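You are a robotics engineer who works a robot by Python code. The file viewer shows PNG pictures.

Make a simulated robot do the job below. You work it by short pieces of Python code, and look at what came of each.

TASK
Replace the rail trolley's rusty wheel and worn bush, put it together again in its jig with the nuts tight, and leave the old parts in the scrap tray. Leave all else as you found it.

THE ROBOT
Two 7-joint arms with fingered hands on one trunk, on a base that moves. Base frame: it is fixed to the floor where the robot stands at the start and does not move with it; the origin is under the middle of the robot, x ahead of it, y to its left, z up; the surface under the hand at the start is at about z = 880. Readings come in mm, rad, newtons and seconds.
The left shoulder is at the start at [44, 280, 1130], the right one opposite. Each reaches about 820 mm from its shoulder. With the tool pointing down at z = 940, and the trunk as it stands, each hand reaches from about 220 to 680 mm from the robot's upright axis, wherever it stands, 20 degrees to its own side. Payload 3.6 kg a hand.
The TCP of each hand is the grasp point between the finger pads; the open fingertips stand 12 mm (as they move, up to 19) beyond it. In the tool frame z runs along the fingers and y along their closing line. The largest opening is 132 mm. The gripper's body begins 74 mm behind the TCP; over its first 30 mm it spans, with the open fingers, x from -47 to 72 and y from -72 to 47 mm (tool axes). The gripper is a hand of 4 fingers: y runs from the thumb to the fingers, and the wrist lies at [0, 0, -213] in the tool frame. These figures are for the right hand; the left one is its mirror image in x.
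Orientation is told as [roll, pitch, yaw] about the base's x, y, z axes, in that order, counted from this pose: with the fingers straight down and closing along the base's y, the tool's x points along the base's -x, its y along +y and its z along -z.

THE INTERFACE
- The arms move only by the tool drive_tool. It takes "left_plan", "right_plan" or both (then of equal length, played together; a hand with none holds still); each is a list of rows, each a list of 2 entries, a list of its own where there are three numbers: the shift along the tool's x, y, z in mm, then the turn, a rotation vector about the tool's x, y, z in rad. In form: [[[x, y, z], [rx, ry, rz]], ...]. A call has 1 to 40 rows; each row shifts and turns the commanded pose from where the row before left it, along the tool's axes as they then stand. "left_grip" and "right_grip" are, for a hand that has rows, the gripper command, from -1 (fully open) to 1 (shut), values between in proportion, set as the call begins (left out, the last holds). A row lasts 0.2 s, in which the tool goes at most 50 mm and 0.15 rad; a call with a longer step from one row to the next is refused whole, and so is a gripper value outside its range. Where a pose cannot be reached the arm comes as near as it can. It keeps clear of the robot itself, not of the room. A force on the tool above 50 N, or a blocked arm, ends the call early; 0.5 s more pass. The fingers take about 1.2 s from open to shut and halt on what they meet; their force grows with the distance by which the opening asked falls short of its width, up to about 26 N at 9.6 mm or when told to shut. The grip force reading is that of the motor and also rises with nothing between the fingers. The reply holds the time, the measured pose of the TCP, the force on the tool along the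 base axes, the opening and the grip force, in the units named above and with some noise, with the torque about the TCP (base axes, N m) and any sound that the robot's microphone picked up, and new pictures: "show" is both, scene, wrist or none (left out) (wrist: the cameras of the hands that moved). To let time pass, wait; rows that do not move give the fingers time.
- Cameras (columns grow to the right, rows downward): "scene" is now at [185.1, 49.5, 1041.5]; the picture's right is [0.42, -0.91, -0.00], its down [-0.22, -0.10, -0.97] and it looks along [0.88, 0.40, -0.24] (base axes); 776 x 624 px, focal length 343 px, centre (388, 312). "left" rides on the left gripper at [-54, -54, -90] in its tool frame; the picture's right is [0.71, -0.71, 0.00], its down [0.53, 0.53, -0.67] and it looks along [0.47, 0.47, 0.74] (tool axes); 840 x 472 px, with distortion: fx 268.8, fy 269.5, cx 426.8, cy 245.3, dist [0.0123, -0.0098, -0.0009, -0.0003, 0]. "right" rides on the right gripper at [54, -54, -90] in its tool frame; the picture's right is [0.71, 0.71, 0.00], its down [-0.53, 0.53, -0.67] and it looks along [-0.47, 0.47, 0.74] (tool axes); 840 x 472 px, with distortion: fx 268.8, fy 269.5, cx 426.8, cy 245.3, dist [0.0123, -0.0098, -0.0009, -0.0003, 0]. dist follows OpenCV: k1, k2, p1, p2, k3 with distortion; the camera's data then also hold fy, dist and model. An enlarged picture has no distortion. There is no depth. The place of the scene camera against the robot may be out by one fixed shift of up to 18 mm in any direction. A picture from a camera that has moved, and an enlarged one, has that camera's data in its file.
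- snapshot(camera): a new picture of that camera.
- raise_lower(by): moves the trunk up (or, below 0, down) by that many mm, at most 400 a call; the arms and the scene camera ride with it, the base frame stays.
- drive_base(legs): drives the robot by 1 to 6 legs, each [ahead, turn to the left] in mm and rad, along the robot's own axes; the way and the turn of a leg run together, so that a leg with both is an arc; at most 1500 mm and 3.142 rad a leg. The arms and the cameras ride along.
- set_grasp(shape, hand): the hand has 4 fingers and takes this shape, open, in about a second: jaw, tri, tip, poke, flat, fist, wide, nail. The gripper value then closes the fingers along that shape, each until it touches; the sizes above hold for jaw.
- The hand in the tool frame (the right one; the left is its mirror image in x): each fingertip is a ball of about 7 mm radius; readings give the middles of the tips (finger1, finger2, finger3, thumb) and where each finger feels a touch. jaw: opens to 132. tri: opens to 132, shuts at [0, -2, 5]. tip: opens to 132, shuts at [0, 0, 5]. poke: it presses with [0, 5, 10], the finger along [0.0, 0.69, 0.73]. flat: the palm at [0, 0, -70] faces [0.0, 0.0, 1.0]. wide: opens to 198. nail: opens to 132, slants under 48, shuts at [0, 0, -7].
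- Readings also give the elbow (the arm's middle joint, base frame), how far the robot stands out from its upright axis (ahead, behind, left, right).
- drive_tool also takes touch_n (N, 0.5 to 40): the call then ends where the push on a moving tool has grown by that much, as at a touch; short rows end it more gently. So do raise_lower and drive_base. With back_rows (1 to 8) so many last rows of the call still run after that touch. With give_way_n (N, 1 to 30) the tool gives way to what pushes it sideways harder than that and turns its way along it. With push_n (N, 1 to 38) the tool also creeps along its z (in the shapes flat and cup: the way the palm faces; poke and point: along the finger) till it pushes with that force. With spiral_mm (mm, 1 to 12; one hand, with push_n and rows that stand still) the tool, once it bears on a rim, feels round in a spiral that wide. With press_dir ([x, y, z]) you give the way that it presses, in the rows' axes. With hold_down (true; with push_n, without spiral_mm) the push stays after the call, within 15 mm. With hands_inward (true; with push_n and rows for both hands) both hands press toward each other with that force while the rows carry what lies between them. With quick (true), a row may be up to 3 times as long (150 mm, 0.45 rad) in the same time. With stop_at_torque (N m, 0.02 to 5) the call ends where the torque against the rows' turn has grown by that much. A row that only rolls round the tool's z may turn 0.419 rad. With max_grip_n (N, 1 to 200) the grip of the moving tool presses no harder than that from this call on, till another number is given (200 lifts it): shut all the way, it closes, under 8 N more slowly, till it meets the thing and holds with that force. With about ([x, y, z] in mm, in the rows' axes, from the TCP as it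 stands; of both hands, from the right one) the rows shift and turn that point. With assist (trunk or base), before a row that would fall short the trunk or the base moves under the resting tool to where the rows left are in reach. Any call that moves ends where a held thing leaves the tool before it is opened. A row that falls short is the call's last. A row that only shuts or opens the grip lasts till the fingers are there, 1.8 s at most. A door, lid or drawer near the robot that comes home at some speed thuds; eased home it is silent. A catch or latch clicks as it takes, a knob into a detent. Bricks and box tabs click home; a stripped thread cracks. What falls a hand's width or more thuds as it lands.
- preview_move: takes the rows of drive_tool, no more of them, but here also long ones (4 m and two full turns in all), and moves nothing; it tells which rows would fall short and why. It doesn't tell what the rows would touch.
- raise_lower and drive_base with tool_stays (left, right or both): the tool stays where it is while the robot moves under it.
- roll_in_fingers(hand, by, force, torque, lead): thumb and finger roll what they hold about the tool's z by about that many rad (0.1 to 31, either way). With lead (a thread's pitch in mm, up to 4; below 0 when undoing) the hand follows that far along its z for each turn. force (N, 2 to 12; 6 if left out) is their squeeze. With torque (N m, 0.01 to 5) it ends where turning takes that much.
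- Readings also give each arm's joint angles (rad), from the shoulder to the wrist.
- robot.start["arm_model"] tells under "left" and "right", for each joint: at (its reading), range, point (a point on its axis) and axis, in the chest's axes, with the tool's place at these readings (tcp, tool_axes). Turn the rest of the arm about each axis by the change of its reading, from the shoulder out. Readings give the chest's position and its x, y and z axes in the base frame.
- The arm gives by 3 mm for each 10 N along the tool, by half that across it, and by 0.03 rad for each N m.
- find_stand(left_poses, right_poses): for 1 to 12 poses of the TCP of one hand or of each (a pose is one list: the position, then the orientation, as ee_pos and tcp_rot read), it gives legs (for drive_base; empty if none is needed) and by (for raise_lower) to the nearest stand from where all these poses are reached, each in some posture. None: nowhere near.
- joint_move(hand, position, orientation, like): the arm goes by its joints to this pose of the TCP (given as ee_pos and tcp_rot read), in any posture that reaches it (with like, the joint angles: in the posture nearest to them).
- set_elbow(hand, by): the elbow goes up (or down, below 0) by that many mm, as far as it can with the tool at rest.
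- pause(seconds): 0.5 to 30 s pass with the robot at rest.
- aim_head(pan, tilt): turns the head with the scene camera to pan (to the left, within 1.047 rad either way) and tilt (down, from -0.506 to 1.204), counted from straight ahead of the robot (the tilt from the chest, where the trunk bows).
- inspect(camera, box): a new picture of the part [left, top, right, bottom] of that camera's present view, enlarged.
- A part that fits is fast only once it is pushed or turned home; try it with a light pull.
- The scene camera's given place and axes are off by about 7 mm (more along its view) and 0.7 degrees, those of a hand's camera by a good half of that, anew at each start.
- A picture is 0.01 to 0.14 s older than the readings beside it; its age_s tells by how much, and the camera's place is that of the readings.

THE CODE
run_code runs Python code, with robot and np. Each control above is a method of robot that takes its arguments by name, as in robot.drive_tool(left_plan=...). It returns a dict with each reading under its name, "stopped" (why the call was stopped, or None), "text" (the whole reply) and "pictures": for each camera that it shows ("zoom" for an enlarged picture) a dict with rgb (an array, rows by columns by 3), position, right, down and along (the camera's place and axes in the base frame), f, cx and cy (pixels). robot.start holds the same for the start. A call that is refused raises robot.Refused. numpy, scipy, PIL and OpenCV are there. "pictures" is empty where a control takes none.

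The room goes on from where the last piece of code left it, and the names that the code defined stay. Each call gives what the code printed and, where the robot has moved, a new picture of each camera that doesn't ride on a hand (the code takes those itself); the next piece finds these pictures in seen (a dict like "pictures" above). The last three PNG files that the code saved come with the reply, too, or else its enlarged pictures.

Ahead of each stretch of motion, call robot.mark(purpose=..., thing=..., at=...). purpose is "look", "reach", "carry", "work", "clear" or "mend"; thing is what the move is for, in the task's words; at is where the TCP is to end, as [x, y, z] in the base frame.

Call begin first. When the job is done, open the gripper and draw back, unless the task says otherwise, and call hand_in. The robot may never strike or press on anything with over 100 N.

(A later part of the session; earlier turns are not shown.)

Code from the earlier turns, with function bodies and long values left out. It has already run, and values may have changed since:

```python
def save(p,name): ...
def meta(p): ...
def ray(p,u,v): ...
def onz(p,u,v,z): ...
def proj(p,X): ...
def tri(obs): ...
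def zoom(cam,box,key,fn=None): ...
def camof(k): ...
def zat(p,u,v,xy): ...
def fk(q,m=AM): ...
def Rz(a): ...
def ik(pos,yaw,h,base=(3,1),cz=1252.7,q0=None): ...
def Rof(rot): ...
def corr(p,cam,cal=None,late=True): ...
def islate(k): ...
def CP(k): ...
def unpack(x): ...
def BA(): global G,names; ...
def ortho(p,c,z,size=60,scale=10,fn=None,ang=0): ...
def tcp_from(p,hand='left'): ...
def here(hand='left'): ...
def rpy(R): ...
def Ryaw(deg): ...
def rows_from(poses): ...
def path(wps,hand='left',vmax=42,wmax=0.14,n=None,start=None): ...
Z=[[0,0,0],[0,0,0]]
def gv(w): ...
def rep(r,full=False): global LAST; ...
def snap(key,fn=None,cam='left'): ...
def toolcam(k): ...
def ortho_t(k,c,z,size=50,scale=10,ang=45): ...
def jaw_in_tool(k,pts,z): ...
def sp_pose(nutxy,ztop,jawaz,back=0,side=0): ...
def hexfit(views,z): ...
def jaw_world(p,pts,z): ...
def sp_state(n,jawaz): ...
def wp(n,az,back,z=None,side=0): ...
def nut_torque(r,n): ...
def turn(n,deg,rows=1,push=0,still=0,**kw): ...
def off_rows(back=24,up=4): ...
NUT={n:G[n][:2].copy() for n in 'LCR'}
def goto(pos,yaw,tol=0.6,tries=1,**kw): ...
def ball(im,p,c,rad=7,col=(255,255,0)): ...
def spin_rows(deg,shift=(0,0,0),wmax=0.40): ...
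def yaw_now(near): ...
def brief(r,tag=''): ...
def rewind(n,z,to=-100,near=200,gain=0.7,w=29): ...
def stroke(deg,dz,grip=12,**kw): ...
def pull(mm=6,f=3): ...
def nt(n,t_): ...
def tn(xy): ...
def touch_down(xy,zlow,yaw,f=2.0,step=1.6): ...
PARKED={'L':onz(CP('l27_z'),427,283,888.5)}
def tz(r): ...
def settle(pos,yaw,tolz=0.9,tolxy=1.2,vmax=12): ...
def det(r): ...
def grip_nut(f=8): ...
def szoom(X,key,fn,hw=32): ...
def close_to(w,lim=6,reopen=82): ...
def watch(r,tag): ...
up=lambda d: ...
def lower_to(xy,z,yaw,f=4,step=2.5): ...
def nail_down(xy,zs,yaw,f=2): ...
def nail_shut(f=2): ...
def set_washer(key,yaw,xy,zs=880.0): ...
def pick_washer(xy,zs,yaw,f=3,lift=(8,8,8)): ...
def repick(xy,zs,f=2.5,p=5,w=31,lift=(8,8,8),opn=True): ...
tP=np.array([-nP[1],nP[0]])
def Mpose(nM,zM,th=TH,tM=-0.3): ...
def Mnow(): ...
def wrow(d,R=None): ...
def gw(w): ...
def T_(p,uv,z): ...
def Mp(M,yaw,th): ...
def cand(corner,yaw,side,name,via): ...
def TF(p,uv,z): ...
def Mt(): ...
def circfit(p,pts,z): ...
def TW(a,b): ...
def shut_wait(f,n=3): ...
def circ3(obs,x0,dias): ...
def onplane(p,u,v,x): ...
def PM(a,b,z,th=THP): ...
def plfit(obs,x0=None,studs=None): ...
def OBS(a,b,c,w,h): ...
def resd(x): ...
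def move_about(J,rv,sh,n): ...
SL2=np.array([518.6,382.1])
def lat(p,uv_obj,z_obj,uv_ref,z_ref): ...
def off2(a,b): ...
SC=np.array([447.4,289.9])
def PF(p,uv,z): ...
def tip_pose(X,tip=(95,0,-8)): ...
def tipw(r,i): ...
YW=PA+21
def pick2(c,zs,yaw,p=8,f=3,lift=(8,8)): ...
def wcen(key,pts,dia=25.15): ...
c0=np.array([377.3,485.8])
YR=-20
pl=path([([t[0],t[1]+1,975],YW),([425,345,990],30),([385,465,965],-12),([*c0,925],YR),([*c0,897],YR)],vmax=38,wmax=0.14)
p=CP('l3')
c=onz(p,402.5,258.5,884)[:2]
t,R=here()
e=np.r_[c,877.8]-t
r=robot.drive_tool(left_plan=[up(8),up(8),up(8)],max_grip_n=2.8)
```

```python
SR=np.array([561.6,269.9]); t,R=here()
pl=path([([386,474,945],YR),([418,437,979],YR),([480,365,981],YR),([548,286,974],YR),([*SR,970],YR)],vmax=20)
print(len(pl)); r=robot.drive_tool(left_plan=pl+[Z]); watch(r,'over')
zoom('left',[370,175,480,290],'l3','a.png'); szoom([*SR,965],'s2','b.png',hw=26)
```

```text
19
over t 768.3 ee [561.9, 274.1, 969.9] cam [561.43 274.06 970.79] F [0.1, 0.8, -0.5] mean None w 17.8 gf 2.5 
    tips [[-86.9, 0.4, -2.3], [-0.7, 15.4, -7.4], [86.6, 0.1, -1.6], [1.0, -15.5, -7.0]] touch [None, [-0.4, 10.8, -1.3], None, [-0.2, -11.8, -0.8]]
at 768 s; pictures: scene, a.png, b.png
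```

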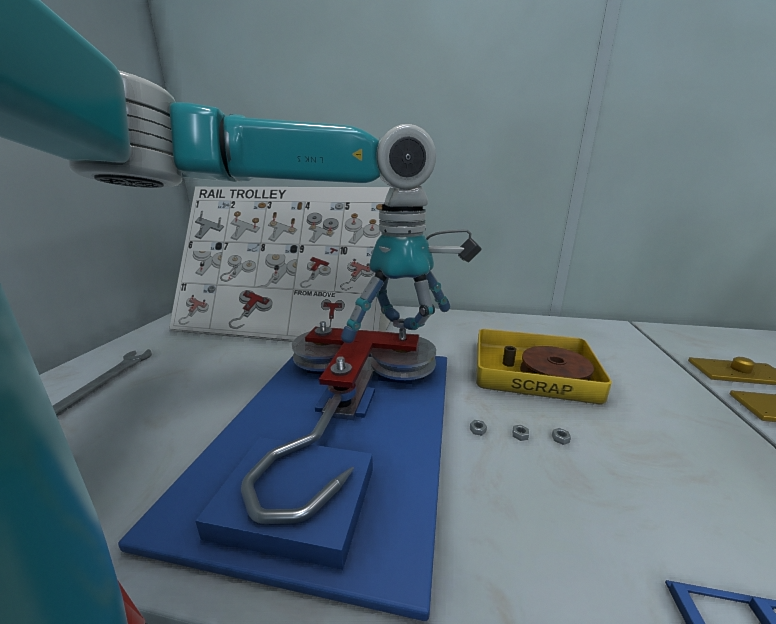

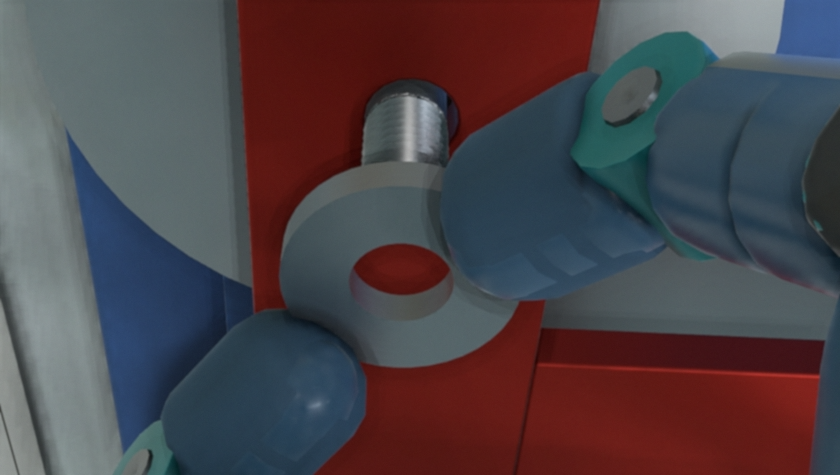

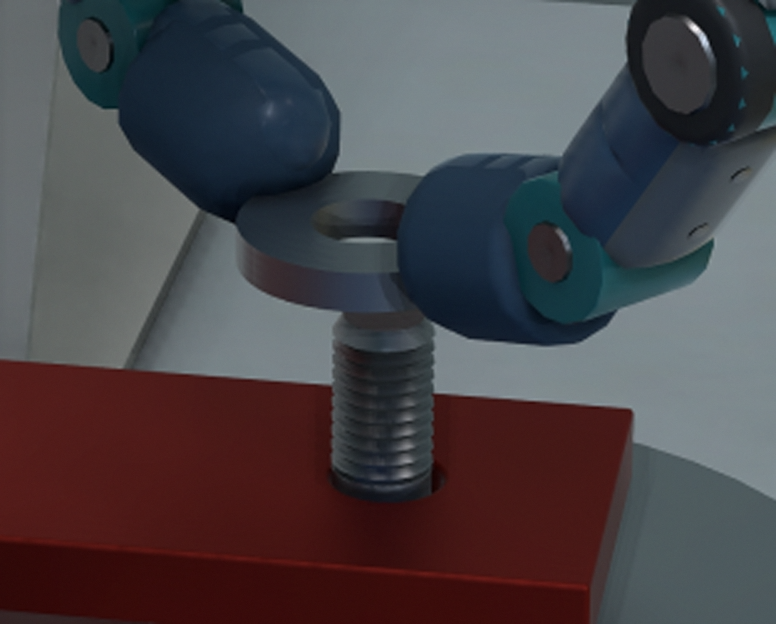

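```python
p=CP('l3'); s=CP('s2')
e=off2(lat(p,(401,282),972.8,(406,128),948),lat(s,(366,220),972.8,(383,350),960)); print('hole-stud',e,tri([(p,401,282),(s,366,220)]))
t,R=here()
r=robot.drive_tool(left_plan=[wrow([-e[0]*0.6,-e[1]*0.6,-1.5],R),wrow([-e[0]*0.4,-e[1]*0.4,-1.5],R)]+[wrow([0,0,-1.5],R)]*3+[wrow([0,0,-2.0],R)],touch_n=2.5); watch(r,'low')
zoom('left',[370,175,480,290],'l3','a.png'); szoom([*SR,960],'s2','b.png',hw=26)
```

```text
hole-stud [-0.46  1.85] (array([561.57, 273.04, 974.  ]), [0.5, 0.5])
low t 770.0 ee [561.8, 272.1, 962.1] cam [563.37 270.49 961.72] F [0.3, 1.9, 0.4] mean None w 17.7 gf 2.2 
    tips [[-86.9, 0.4, -2.3], [-0.7, 15.4, -7.4], [86.6, 0.1, -1.6], [1.0, -15.5, -7.0]] touch [None, [0.9, 10.6, -0.5], None, [0.6, -11.6, -0.9]]
at 770 s; pictures: scene, a.png, b.png
```

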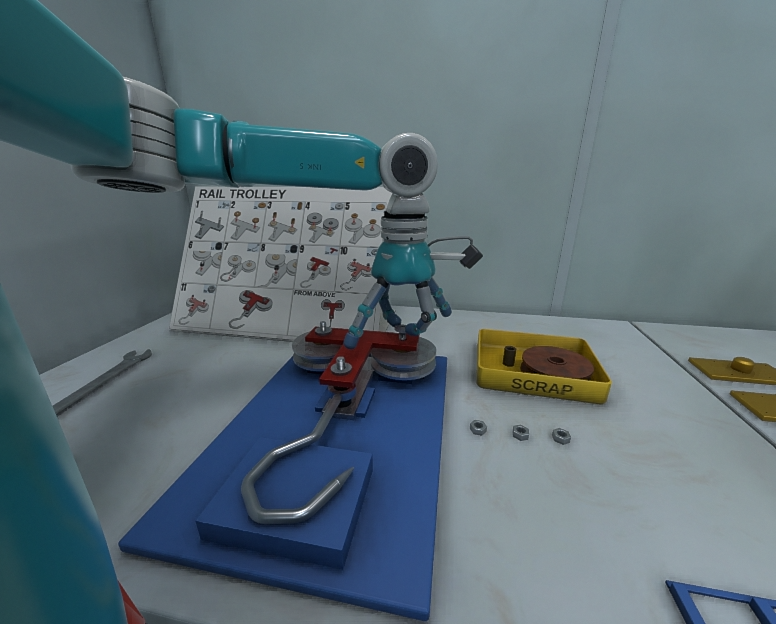

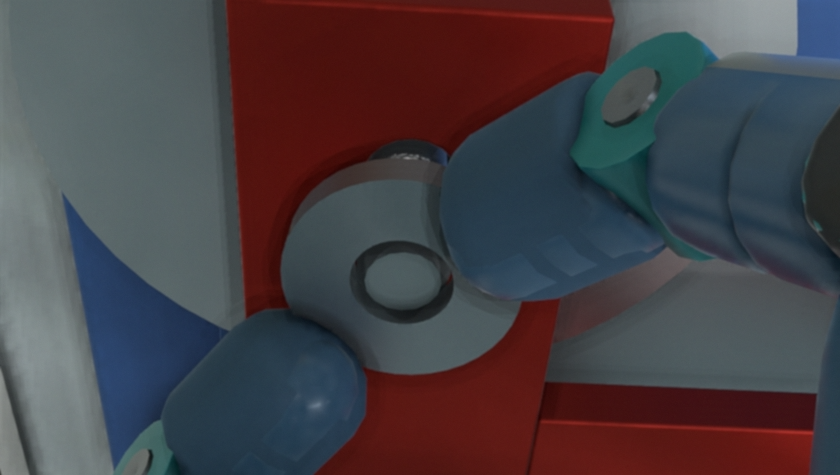

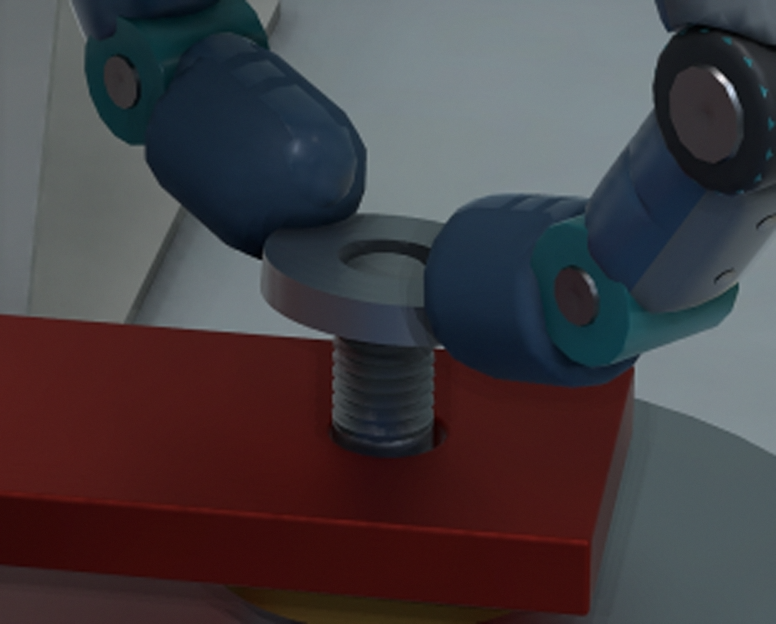

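```python
t,R=here()
r=robot.drive_tool(left_plan=[wrow(np.r_[0.6*tP,-1.5],R),wrow([0,0,-3],R),wrow([0,0,-3],R)],touch_n=3.5); watch(r,'low')
robot.mark(purpose='clear',thing='steel washer',at=[562,270,985])
r=robot.drive_tool(left_plan=[Z],left_grip=gv(31),max_grip_n=10); watch(r,'open')
zoom('left',[370,175,480,290],'l3','a.png'); szoom([*SR,960],'s2','b.png',hw=26); szoom([528,91,885],'s3','c.png',hw=62)
```

```text
low t 771.0 ee [562.2, 271.6, 953.9] cam [562.71 272.25 954.07] F [-0.5, -1.0, -0.4] mean None w 17.7 gf 3.0 
    tips [[-86.9, 0.4, -2.3], [-0.7, 15.4, -7.4], [86.6, 0.1, -1.6], [1.0, -15.5, -7.0]] touch [None, [1.5, 11.5, -1.5], None, [-0.4, -12.2, -1.3]]
open t 772.3 ee [561.2, 271.6, 953.8] cam [562.1  270.5  954.78] F [-0.5, -0.9, 0.3] mean [-0.19, 0.31, -0.14] w 30.2 gf 0.1 
    tips [[-94.0, -0.1, -6.7], [-0.2, 22.0, -7.2], [92.8, 0.1, -7.3], [-0.3, -21.7, -6.8]] touch None
at 772 s; pictures: scene, a.png, b.png, c.png
```

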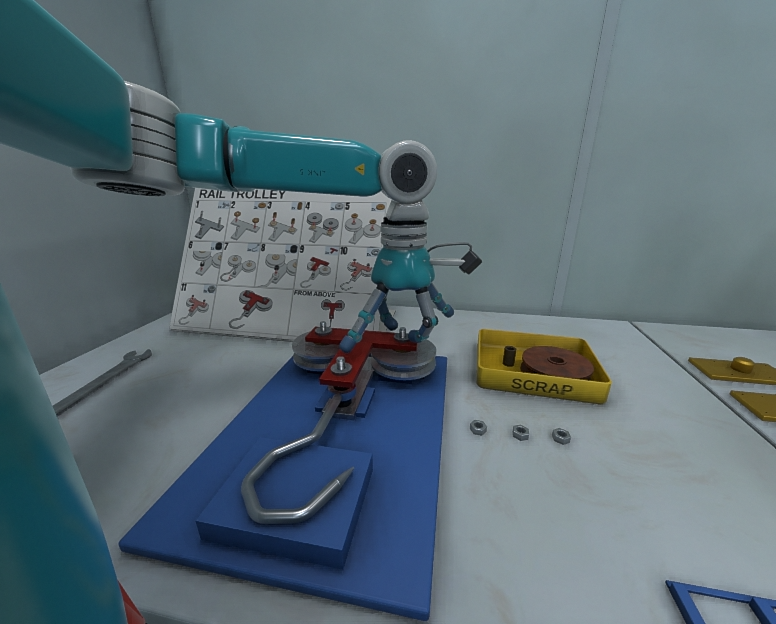

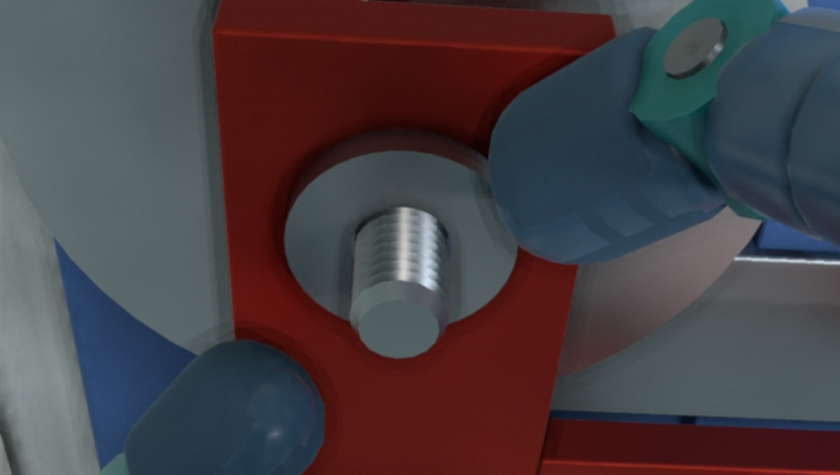

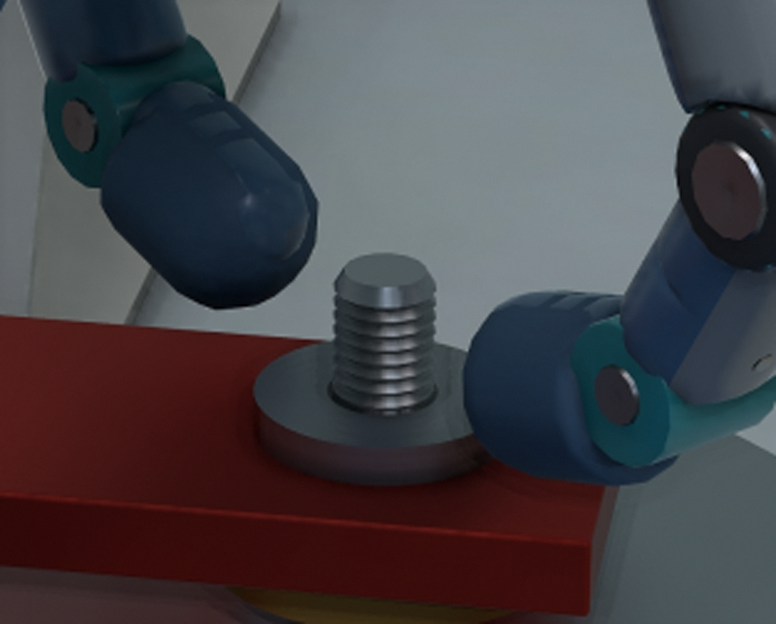

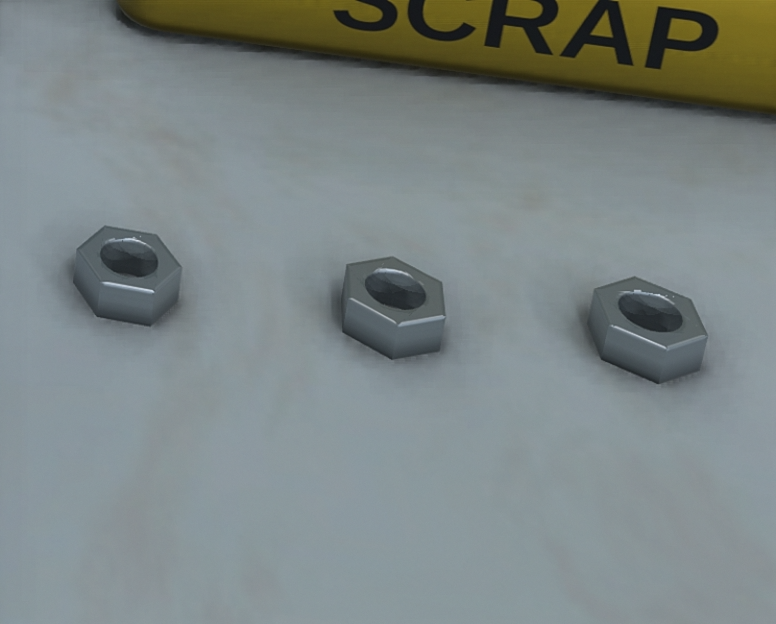

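```python
s=CP('s3')
HV=dict(L=[(75,250),(104,226),(155,235),(182,265),(153,289),(100,280)],R=[(345,264),(392,257),(441,282),(445,315),(397,322),(348,296)],C=[(593,289),(636,277),(690,299),(708,333),(667,345),(611,322)])
NT={}
for k,v in HV.items():
    X=np.array([onz(s,*uv,888)[:2] for uv in v]); c=X.mean(0); a=np.arctan2(*(X-c).T[::-1]); ang=np.degrees(np.angle(np.exp(6j*a).sum()))/6
    NT[k]=(c,(ang+30)%60); print(k,c,'corner r',np.linalg.norm(X-c,axis=1).mean().round(1),'flat normal',round((ang+30)%60,1),PARKED.get(k) if isinstance(PARKED,dict) else '')
print(NUT)
zoom('scene',[165,180,400,345],'s9','a.png'); zoom('scene',[172,280,240,335],'s9','b.png')
```

```text
L [513.53 136.73] corner r 9.5 flat normal 17.7 [510.82 136.66 888.5 ]
R [531.57  91.47] corner r 9.6 flat normal 45.2 [527.95  90.98 888.5 ]
C [550.87  49.95] corner r 9.4 flat normal 53.5 [547.18  50.4  888.5 ]
{'L': array([519. , 381.7]), 'C': array([447.39, 290.32]), 'R': array([561.7, 269.7])}
at 772 s; pictures: a.png, b.png
```

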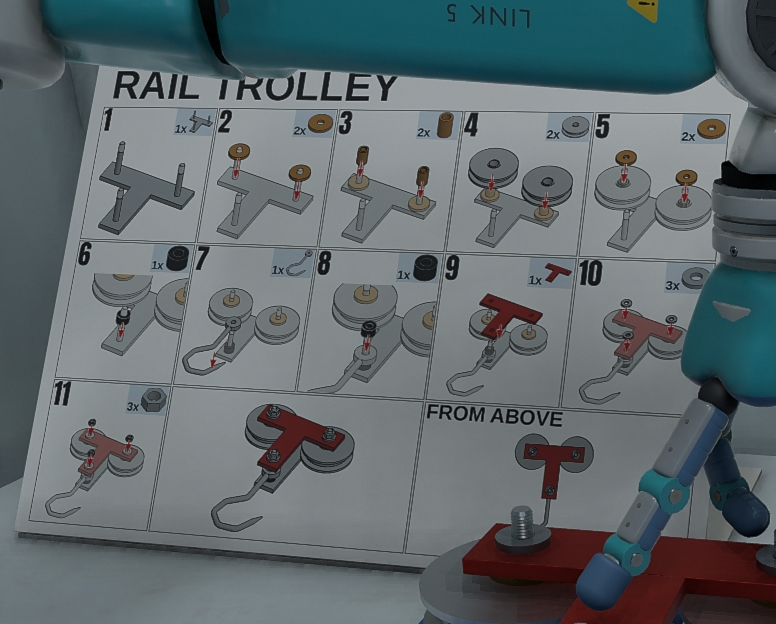

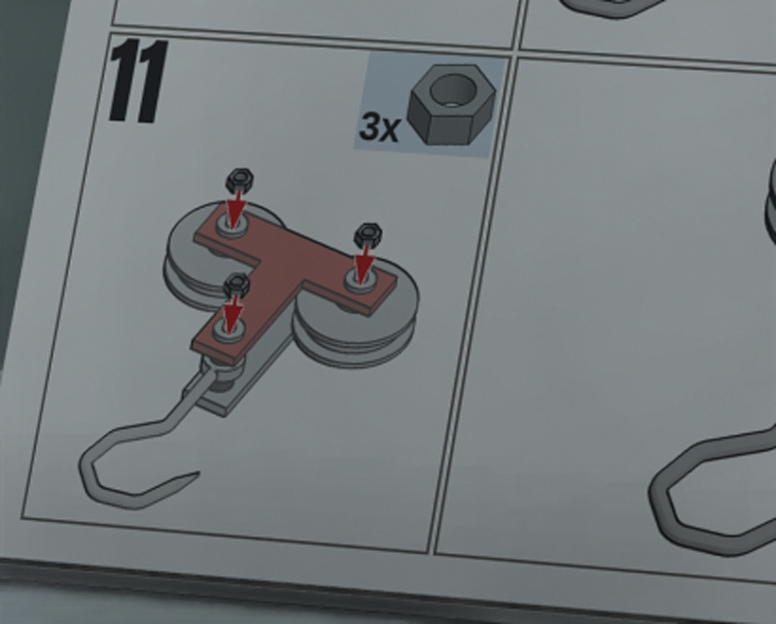

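```python
t,R=here(); cL=np.array([511.5,136.7])
robot.mark(purpose='reach',thing='nut',at=[511,137,891])
pl=path([([t[0],t[1],978],YR),([550,235,995],0),([518,150,985],65),([*cL,945],92.7)],vmax=36,wmax=0.145)
print(len(pl)); r=robot.drive_tool(left_plan=pl); brief(r,'over')
r=robot.set_grasp(shape='jaw',hand='left'); brief(r,'jaw')
r=robot.drive_tool(left_plan=path([([*cL,908],92.7)],n=5),left_grip=gv(30),max_grip_n=10); watch(r,'pre')
zoom('left',[375,160,475,270],'l3','a.png'); snap('l2','b.png')
```

```text
17
over t 776.2 [511.3  137.13 942.69] [ 0.4 -0.3 92.8] F [0.9, -0.4, 0.8] Mz 0.04 w 30.6 gf 0.0  
jaw t 777.1 [511.38 137.12 942.81] [ 0.4 -0.3 92.7] F [-0.1, -0.5, -0.8] Mz 0.0 w 130.8 gf 0.0  
pre t 778.5 ee [511.0, 136.6, 910.4] cam [511.21 135.93 909.62] F [0.3, 0.4, 0.1] mean None w 59.9 gf 0.0 
    tips [[-34.0, 0.1, 5.4], [0.1, 32.8, 6.2], [32.5, 0.4, 5.5], [-0.4, -41.1, 6.1]] touch None
at 779 s; pictures: scene, a.png, b.png
```

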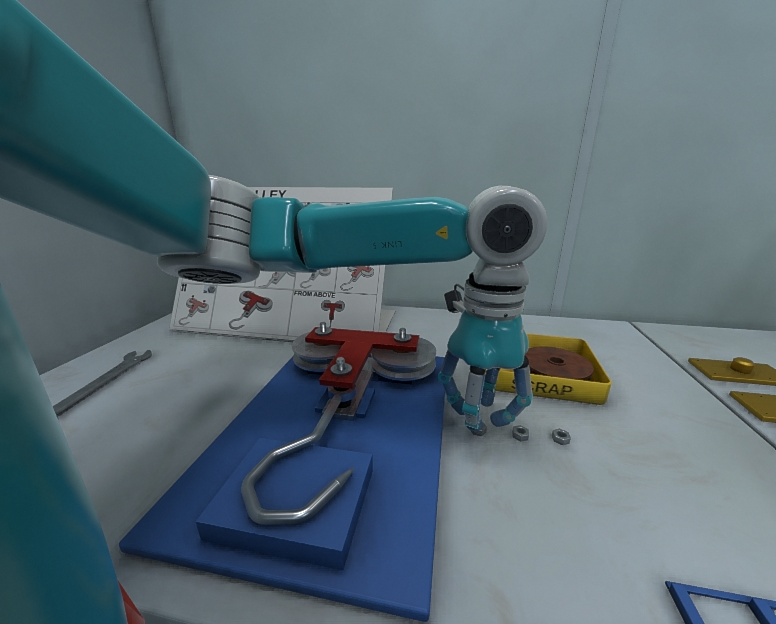

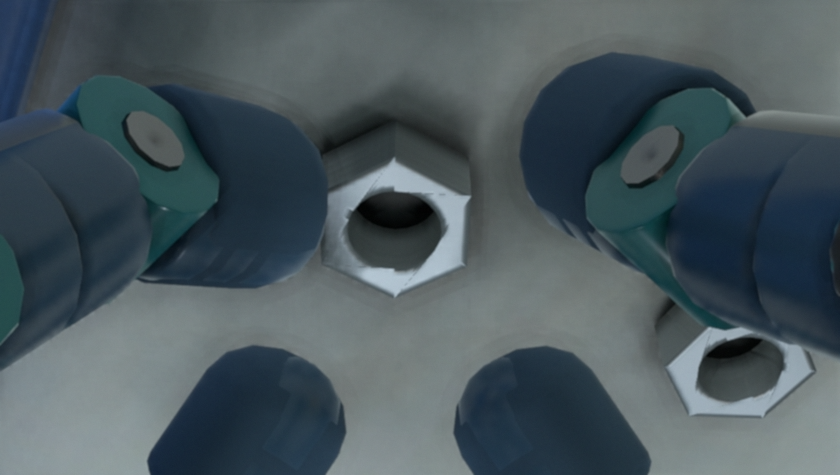

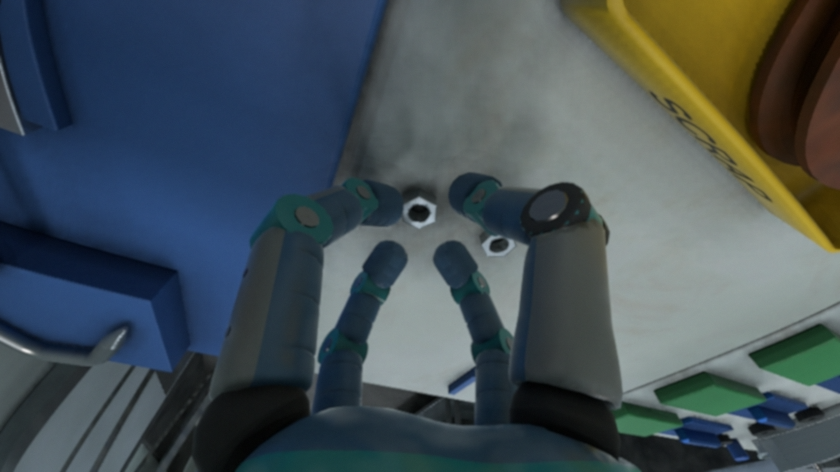

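```python
p=CP('l3'); X=np.array([onz(p,*uv,888)[:2] for uv in [(395,157),(471,196),(466,266),(395,298),(323,263)]]); c=0.5*(X[0]+X[3])*0.5+0.5*0.5*(X[1]+X[4]); print(c)
def take_nut(c,f=10):
    t,R=here(); e=np.r_[c,891]-t
    r=robot.drive_tool(left_plan=[wrow([e[0]*0.5,e[1]*0.5,e[2]*0.3],R),wrow([e[0]*0.5,e[1]*0.5,e[2]*0.35],R),wrow([0,0,e[2]*0.15],R)])
    r=robot.drive_tool(left_plan=[wrow([0,0,e[2]*0.12],R),Z,Z],push_n=4); watch(r,'press')
    r=robot.drive_tool(left_plan=[Z],left_grip=gv(8),max_grip_n=f); watch(r,'shut')
    zoom('left',[385,205,465,285],'lb','b.png'); return r
r=take_nut(c)
```

```text
[509.43 134.97]
press t 781.2 ee [509.5, 136.1, 891.7] cam [509.4  134.94 892.23] F [0.1, 0.1, 7.6] mean [-0.22, 0.19, 6.31] w 30.3 gf 0.1 
    tips [[-20.6, -0.1, 4.9], [0.4, 21.0, 5.0], [21.1, 0.1, 4.7], [-0.5, -22.5, 4.8]] touch [[-19.5, 0.9, 12.7], [-0.5, 19.7, 13.2], [19.9, 1.5, 12.2], None]
shut t 782.3 ee [509.0, 135.4, 891.5] cam [509.78 135.12 891.91] F [0.0, 0.8, 3.3] mean [-0.12, 0.15, 4.45] w 20.2 gf 10.3 
    tips [[-14.5, 0.2, 2.9], [0.1, 12.7, 2.9], [12.7, -0.7, 4.3], [-0.4, -14.5, 4.2]] touch [[-9.0, 1.2, 2.9], [-1.6, 9.8, 2.8], [9.1, -1.6, 4.0], [0.3, -11.4, 5.9]]
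at 782 s; pictures: scene, b.png
```

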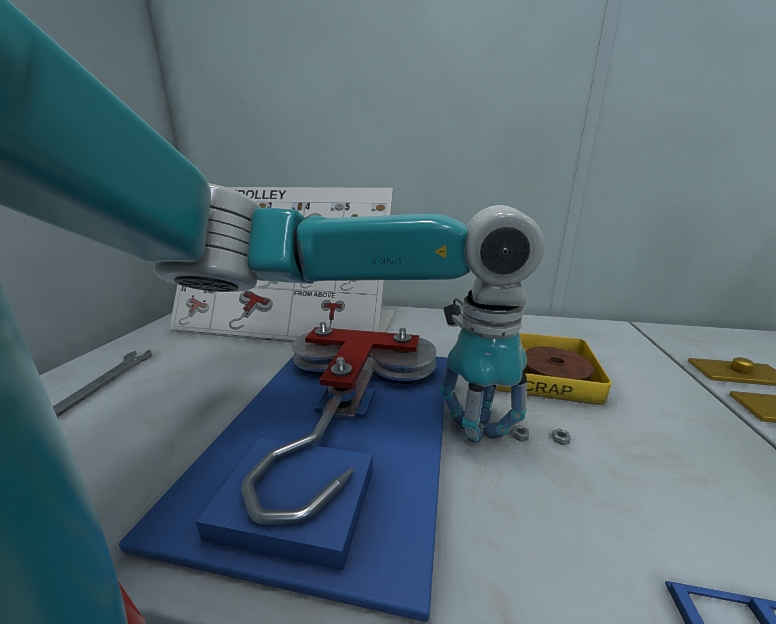

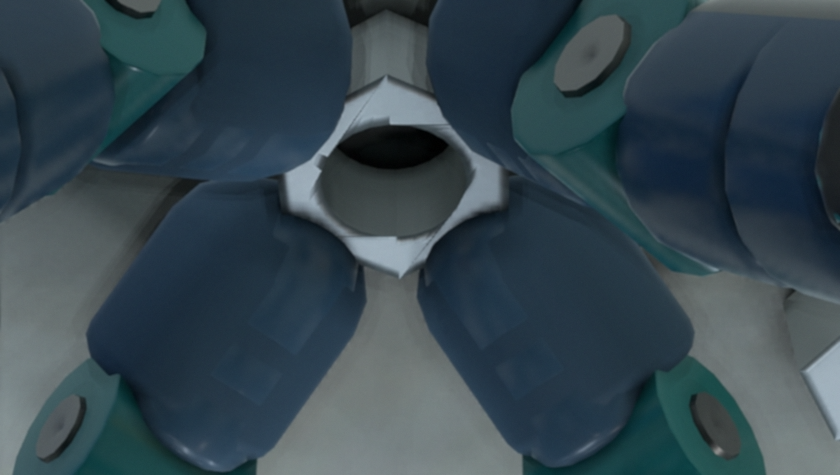

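```python
r=robot.drive_tool(left_plan=[up(-1.5),up(-1.5),Z],touch_n=12); watch(r,'deeper')
zoom('left',[385,205,465,285],'lb','b.png')
```

```text
deeper t 783.1 ee [509.0, 135.3, 891.0] cam [509.8  135.01 891.41] F [-0.8, 0.1, 8.3] mean None w 21.6 gf 9.3 
    tips [[-14.5, 0.2, 2.9], [0.1, 12.7, 2.9], [12.5, -0.2, 2.6], [0.1, -13.9, 2.3]] touch [[-10.2, 1.0, 3.9], [-1.5, 8.6, 2.7], [9.8, 0.4, 4.5], [1.2, -12.1, 5.9]]
at 783 s; pictures: scene, b.png
```

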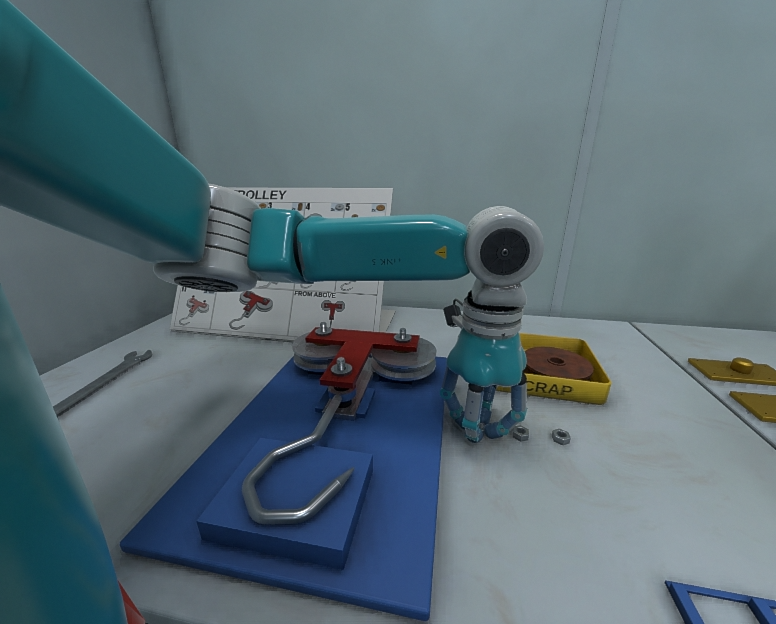

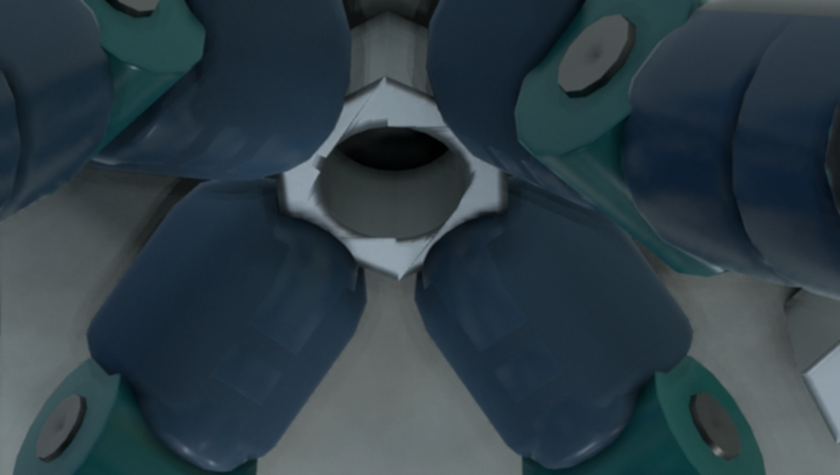

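```python
robot.mark(purpose='carry',thing='nut',at=[519,382,967])
r=robot.drive_tool(left_plan=[up(6),up(8),up(6)]); watch(r,'lift')
zoom('left',[385,205,465,285],'lc','c.png')
def axis_z(key,uv):
    t,R=here(); o,d=ray(CP(key),*uv); o=R.T@(o-t); d=R.T@d; k=-(o[:2]@d[:2])/(d[:2]@d[:2]); return (o+k*d).round(1)
szoom([509,135,900],'s2','a.png',hw=28)
```

```text
lift t 784.1 ee [509.8, 135.7, 906.4] cam [509.69 134.24 907.21] F [-0.3, -0.6, 0.5] mean None w 21.6 gf 9.7 
    tips [[-14.5, 0.2, 2.9], [0.1, 12.7, 2.9], [12.5, -0.2, 2.6], [0.1, -13.9, 2.3]] touch [[-9.0, 1.8, 3.1], [-0.8, 8.1, 2.8], [8.1, -0.6, 3.6], [1.3, -10.1, 3.3]]
at 784 s; pictures: scene, c.png, a.png
```

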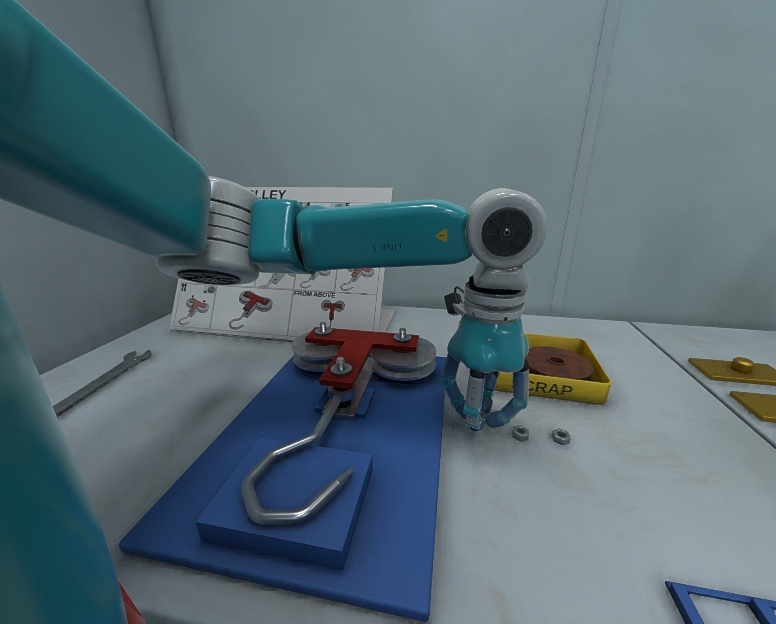

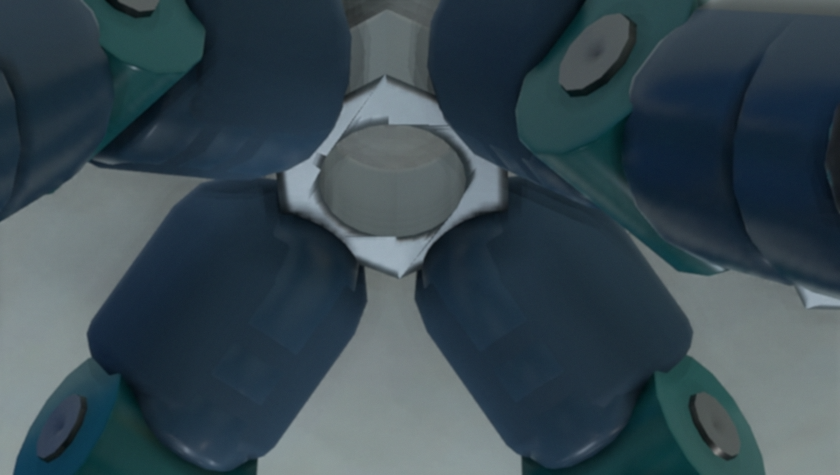

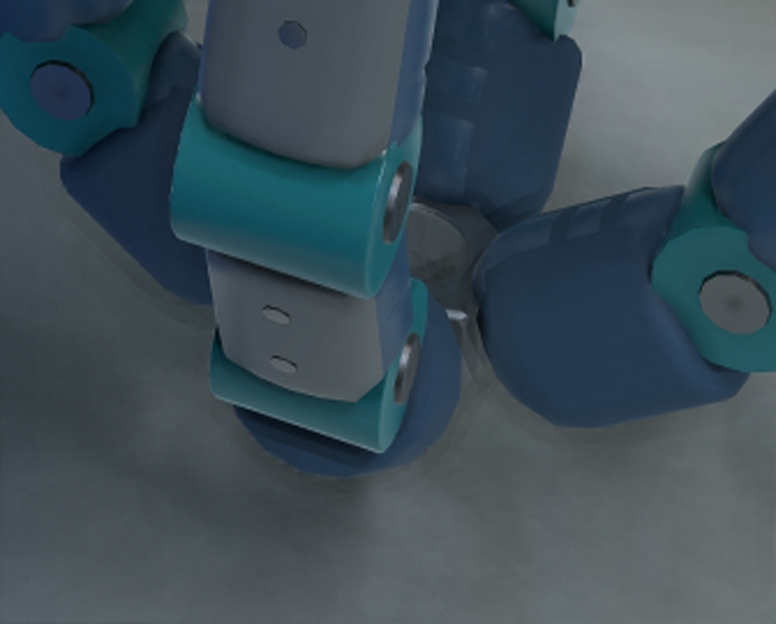

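```python
print(axis_z('lc',(393,181)))
pl=path([([509,150,955],100),([512,240,990],135),([517,350,992],176),([*SL2,980],187)],vmax=30,wmax=0.14)
print(len(pl),robot.preview_move(left_plan=pl)['text'][:300])
r=robot.drive_tool(left_plan=pl+[Z]); watch(r,'over'); print(r['left_joints'] if 'left_joints' in r else [k for k in r])
zoom('left',[375,175,475,285],'l3','a.png'); szoom([*SL2,965],'s2','b.png',hw=26)
```

```text
[ 0.1 -0.1  2.4]
15 every row is in reach
left fingertips at the last pose, as now bent (base frame): [[504.0, 382.0, 976.0], [519.0, 371.0, 976.0], [530.0, 386.0, 976.0], [516.0, 398.0, 976.0]]
over t 787.8 ee [516.6, 384.5, 978.9] cam [517.48 384.87 980.77] F [0.7, -0.4, 0.1] mean None w 21.6 gf 10.4 
    tips [[-14.5, 0.2, 2.9], [0.1, 12.7, 2.9], [12.5, -0.2, 2.6], [0.1, -13.9, 2.3]] touch [[-8.5, 0.8, 3.3], [-0.9, 8.2, 3.2], [8.9, -0.9, 3.4], [0.8, -9.9, 3.2]]
['stopped', 'text', 'time_s', 'left_ee_pos', 'left_tcp_rot', 'left_force', 'left_moment', 'left_grip_width', 'left_finger_force', 'left_shape', 'left_fingertips', 'left_touch', 'left_joint angles', 'left_elbow', 'right_ee_pos', 'right_tcp_rot', 'right_force', 'right_moment', 'right_grip_width', 'right_finger_force', 'right_shape', 'right_fingertips', 'right_joint angles', 'right_elbow', "left joints allow a turn about the tool's z of", 'trunk travel left (down, up)', 'robot x, y, heading', 'stands out', 'chest position', 'chest axes', 'head pan, tilt', 'stops so far', 'pictures']
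at 788 s; pictures: scene, a.png, b.png
```

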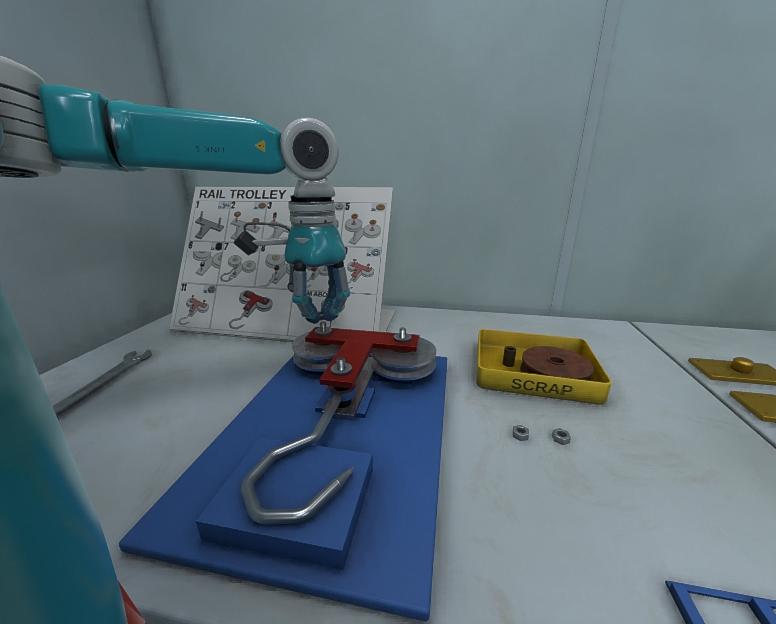

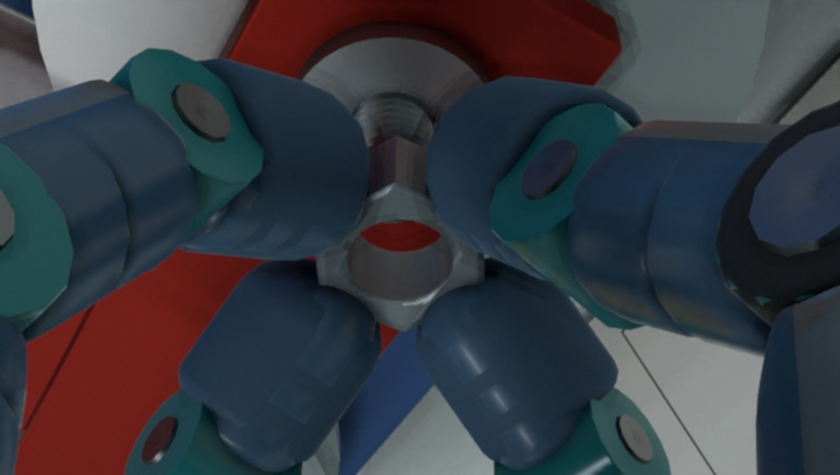

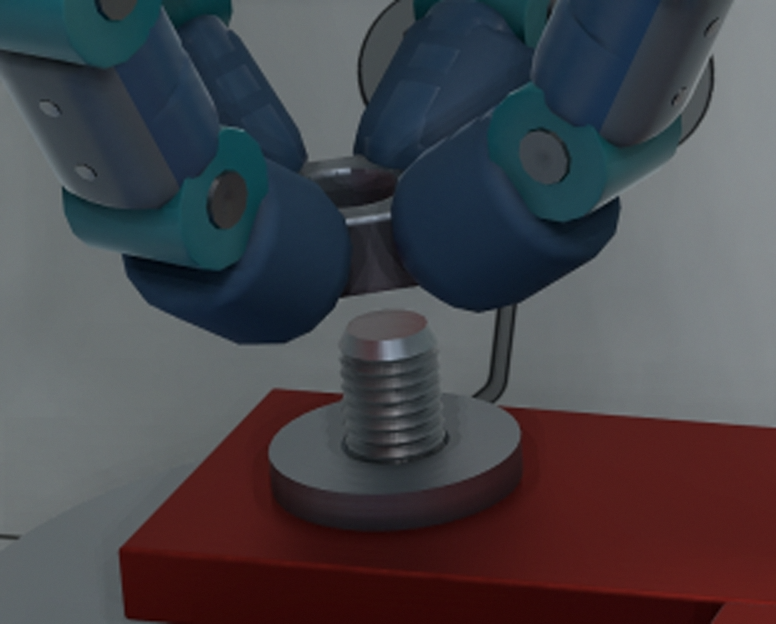

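```python
p=CP('l3'); s=CP('s2'); t,R=here(); zt=t[2]-2.4
e=off2(lat(p,(400,260),zt,(396,112),951),lat(s,(352,187),zt,(386,324),963.7)); print('nut-stud',e, r["left joints allow a turn about the tool's z of"])
e=0.7*e+0.3*(t[:2]-SL2)
r=robot.drive_tool(left_plan=[wrow([-e[0]*0.6,-e[1]*0.6,-2],R),wrow([-e[0]*0.4,-e[1]*0.4,-2],R)]+[wrow([0,0,-1.5],R)]*7,touch_n=3); watch(r,'low')
zoom('left',[375,175,475,285],'l3','a.png'); szoom([*SL2,965],'s2','b.png',hw=26)
```

```text
nut-stud [-1.24  1.97] [5.411, -0.698]
low t 790.2 ee [518.2, 380.9, 968.0] cam [519.82 381.86 968.67] F [-1.0, -0.5, 2.4] mean None w 19.9 gf 10.3 stopped in row 9 (left hand): the force on the tool changed by as much as was asked; the commanded pose now lies on the row's line, as far along as the tool got
    tips [[-10.8, 0.0, 2.6], [0.8, 10.8, 1.1], [10.1, 0.4, 1.6], [0.0, -12.1, 1.7]] touch [[-9.1, 1.1, 7.9], [-2.3, 7.7, 9.4], [9.2, -2.9, 8.4], [0.8, -10.4, 2.9]]
at 790 s; pictures: scene, a.png, b.png
```

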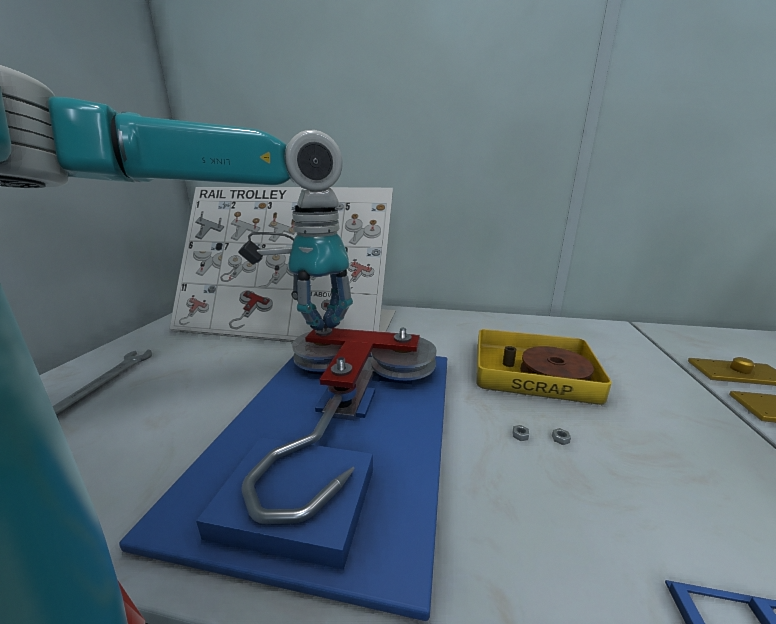

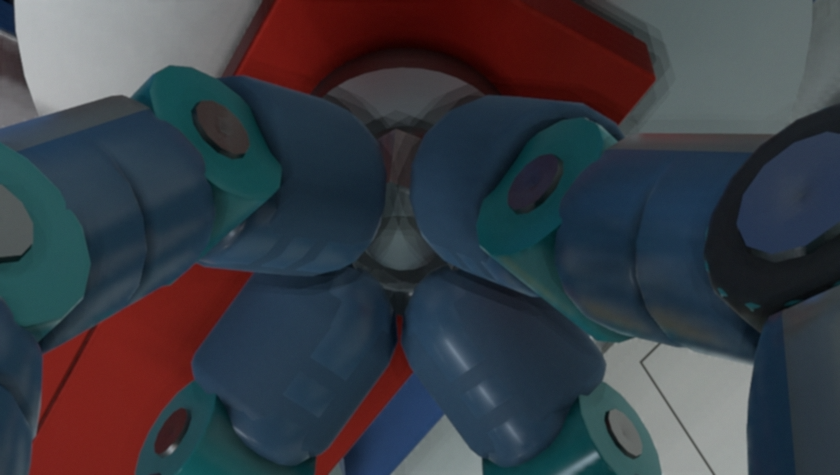

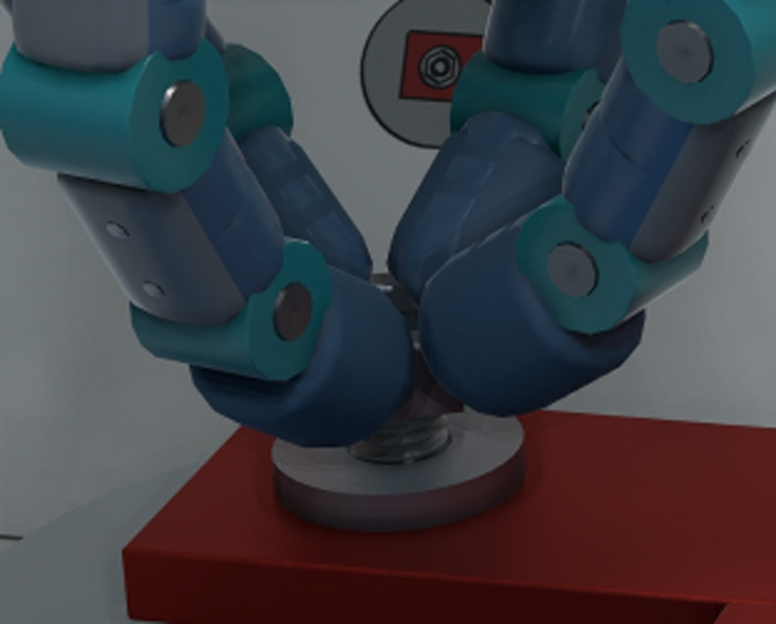

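```python
robot.mark(purpose='work',thing='nut',at=[519,382,964])
t,R=here(); d=np.r_[0.5*(SL2-t[:2]),965.3-t[2]]
r=robot.drive_tool(left_plan=[Z,wrow(d*0.5,R),wrow(d*0.5,R)],left_grip=gv(29),max_grip_n=8); watch(r,'open')
zoom('left',[385,205,465,285],'lb','a.png'); szoom([*SL2,958],'s2','b.png',hw=26)
```

```text
open t 791.6 ee [517.1, 381.2, 963.2] cam [518.14 380.42 962.55] F [-0.2, 0.6, -0.1] mean None w 28.4 gf 0.1 
    tips [[-21.3, 0.1, 4.3], [0.1, 21.1, 5.6], [21.9, -0.3, 6.4], [0.3, -22.1, 4.8]] touch None
at 792 s; pictures: scene, a.png, b.png
```

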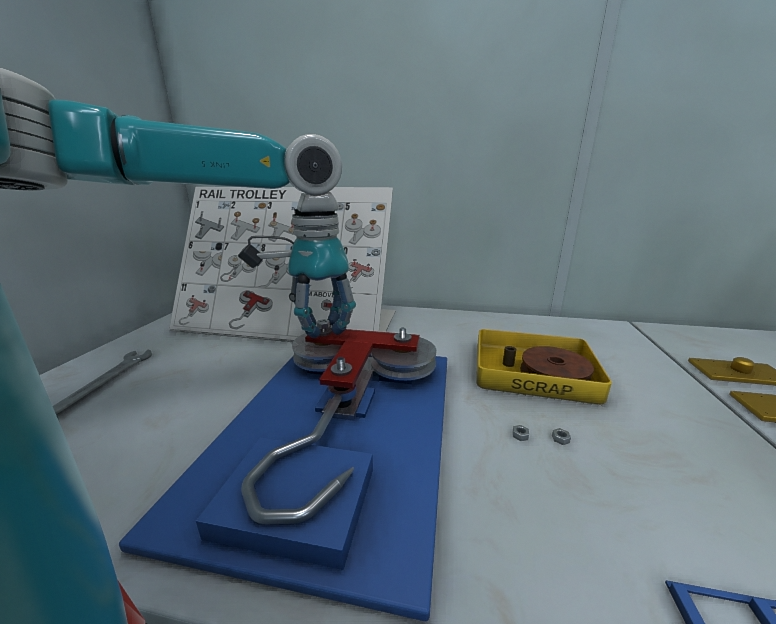

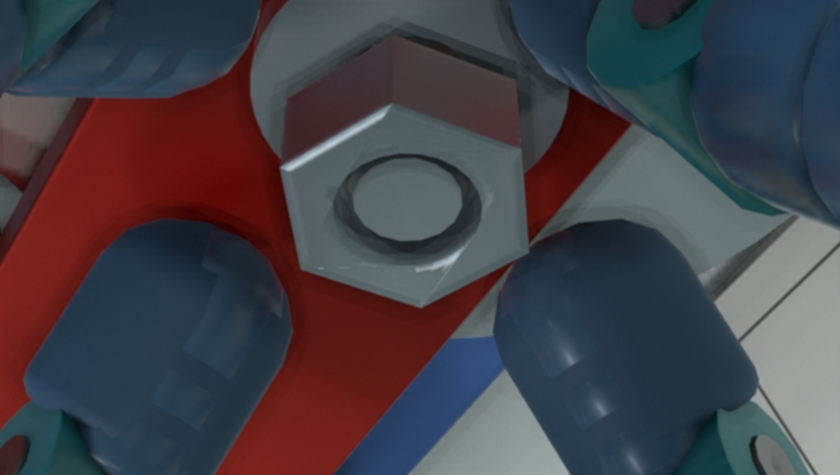

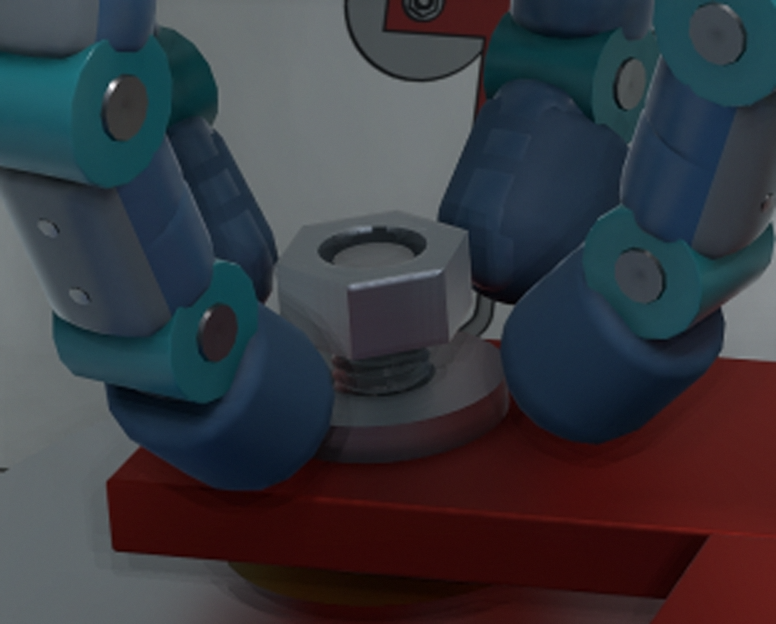

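```python
p=CP('lb'); t,R=here(); c=onz(p,408,205,965.1)[:2]; print(c,t)
NUT['L']=np.array([518.7,382.0])
d=np.r_[c-t[:2],2.2]
r=robot.drive_tool(left_plan=[wrow(d,R),Z],left_grip=gv(8),max_grip_n=8); watch(r,'grip')
r=robot.drive_tool(left_plan=spin_rows(-300,(0,0,-1.4)),stop_at_torque=0.3); watch(r,'turn'); print(r['left_moment'],yaw_now(-100))
szoom([*SL2,958],'s2','a.png',hw=26); zoom('left',[385,205,465,285],'lb','b.png')
```

```text
[517.41 382.62] [518.14 380.42 962.55]
grip t 792.5 ee [517.0, 384.2, 965.4] cam [517.68 384.7  964.76] F [1.1, 1.1, 0.4] mean None w 14.1 gf 6.2 
    tips [[-12.6, 0.4, 5.0], [-0.3, 15.1, 4.5], [14.7, 0.2, 4.8], [0.0, -13.4, 4.9]] touch [[-8.4, 0.6, 5.4], [-0.7, 10.3, 5.0], [10.0, -1.0, 4.9], [1.7, -8.1, 5.1]]
turn t 796.2 ee [516.8, 383.4, 963.5] cam [518.09 382.39 964.33] F [-0.5, -3.5, -1.0] mean None w 13.5 gf 8.0 
    tips [[-12.6, 0.4, 5.0], [-0.3, 15.1, 4.5], [13.8, 0.5, 5.2], [0.2, -12.5, 5.9]] touch [[-8.2, 1.0, 4.7], [-1.0, 10.9, 5.5], [8.9, -1.2, 4.1], [1.5, -8.1, 5.4]]
[-0.01, 0.0, 0.03] -113.22450224090694
at 796 s; pictures: scene, a.png, b.png
```

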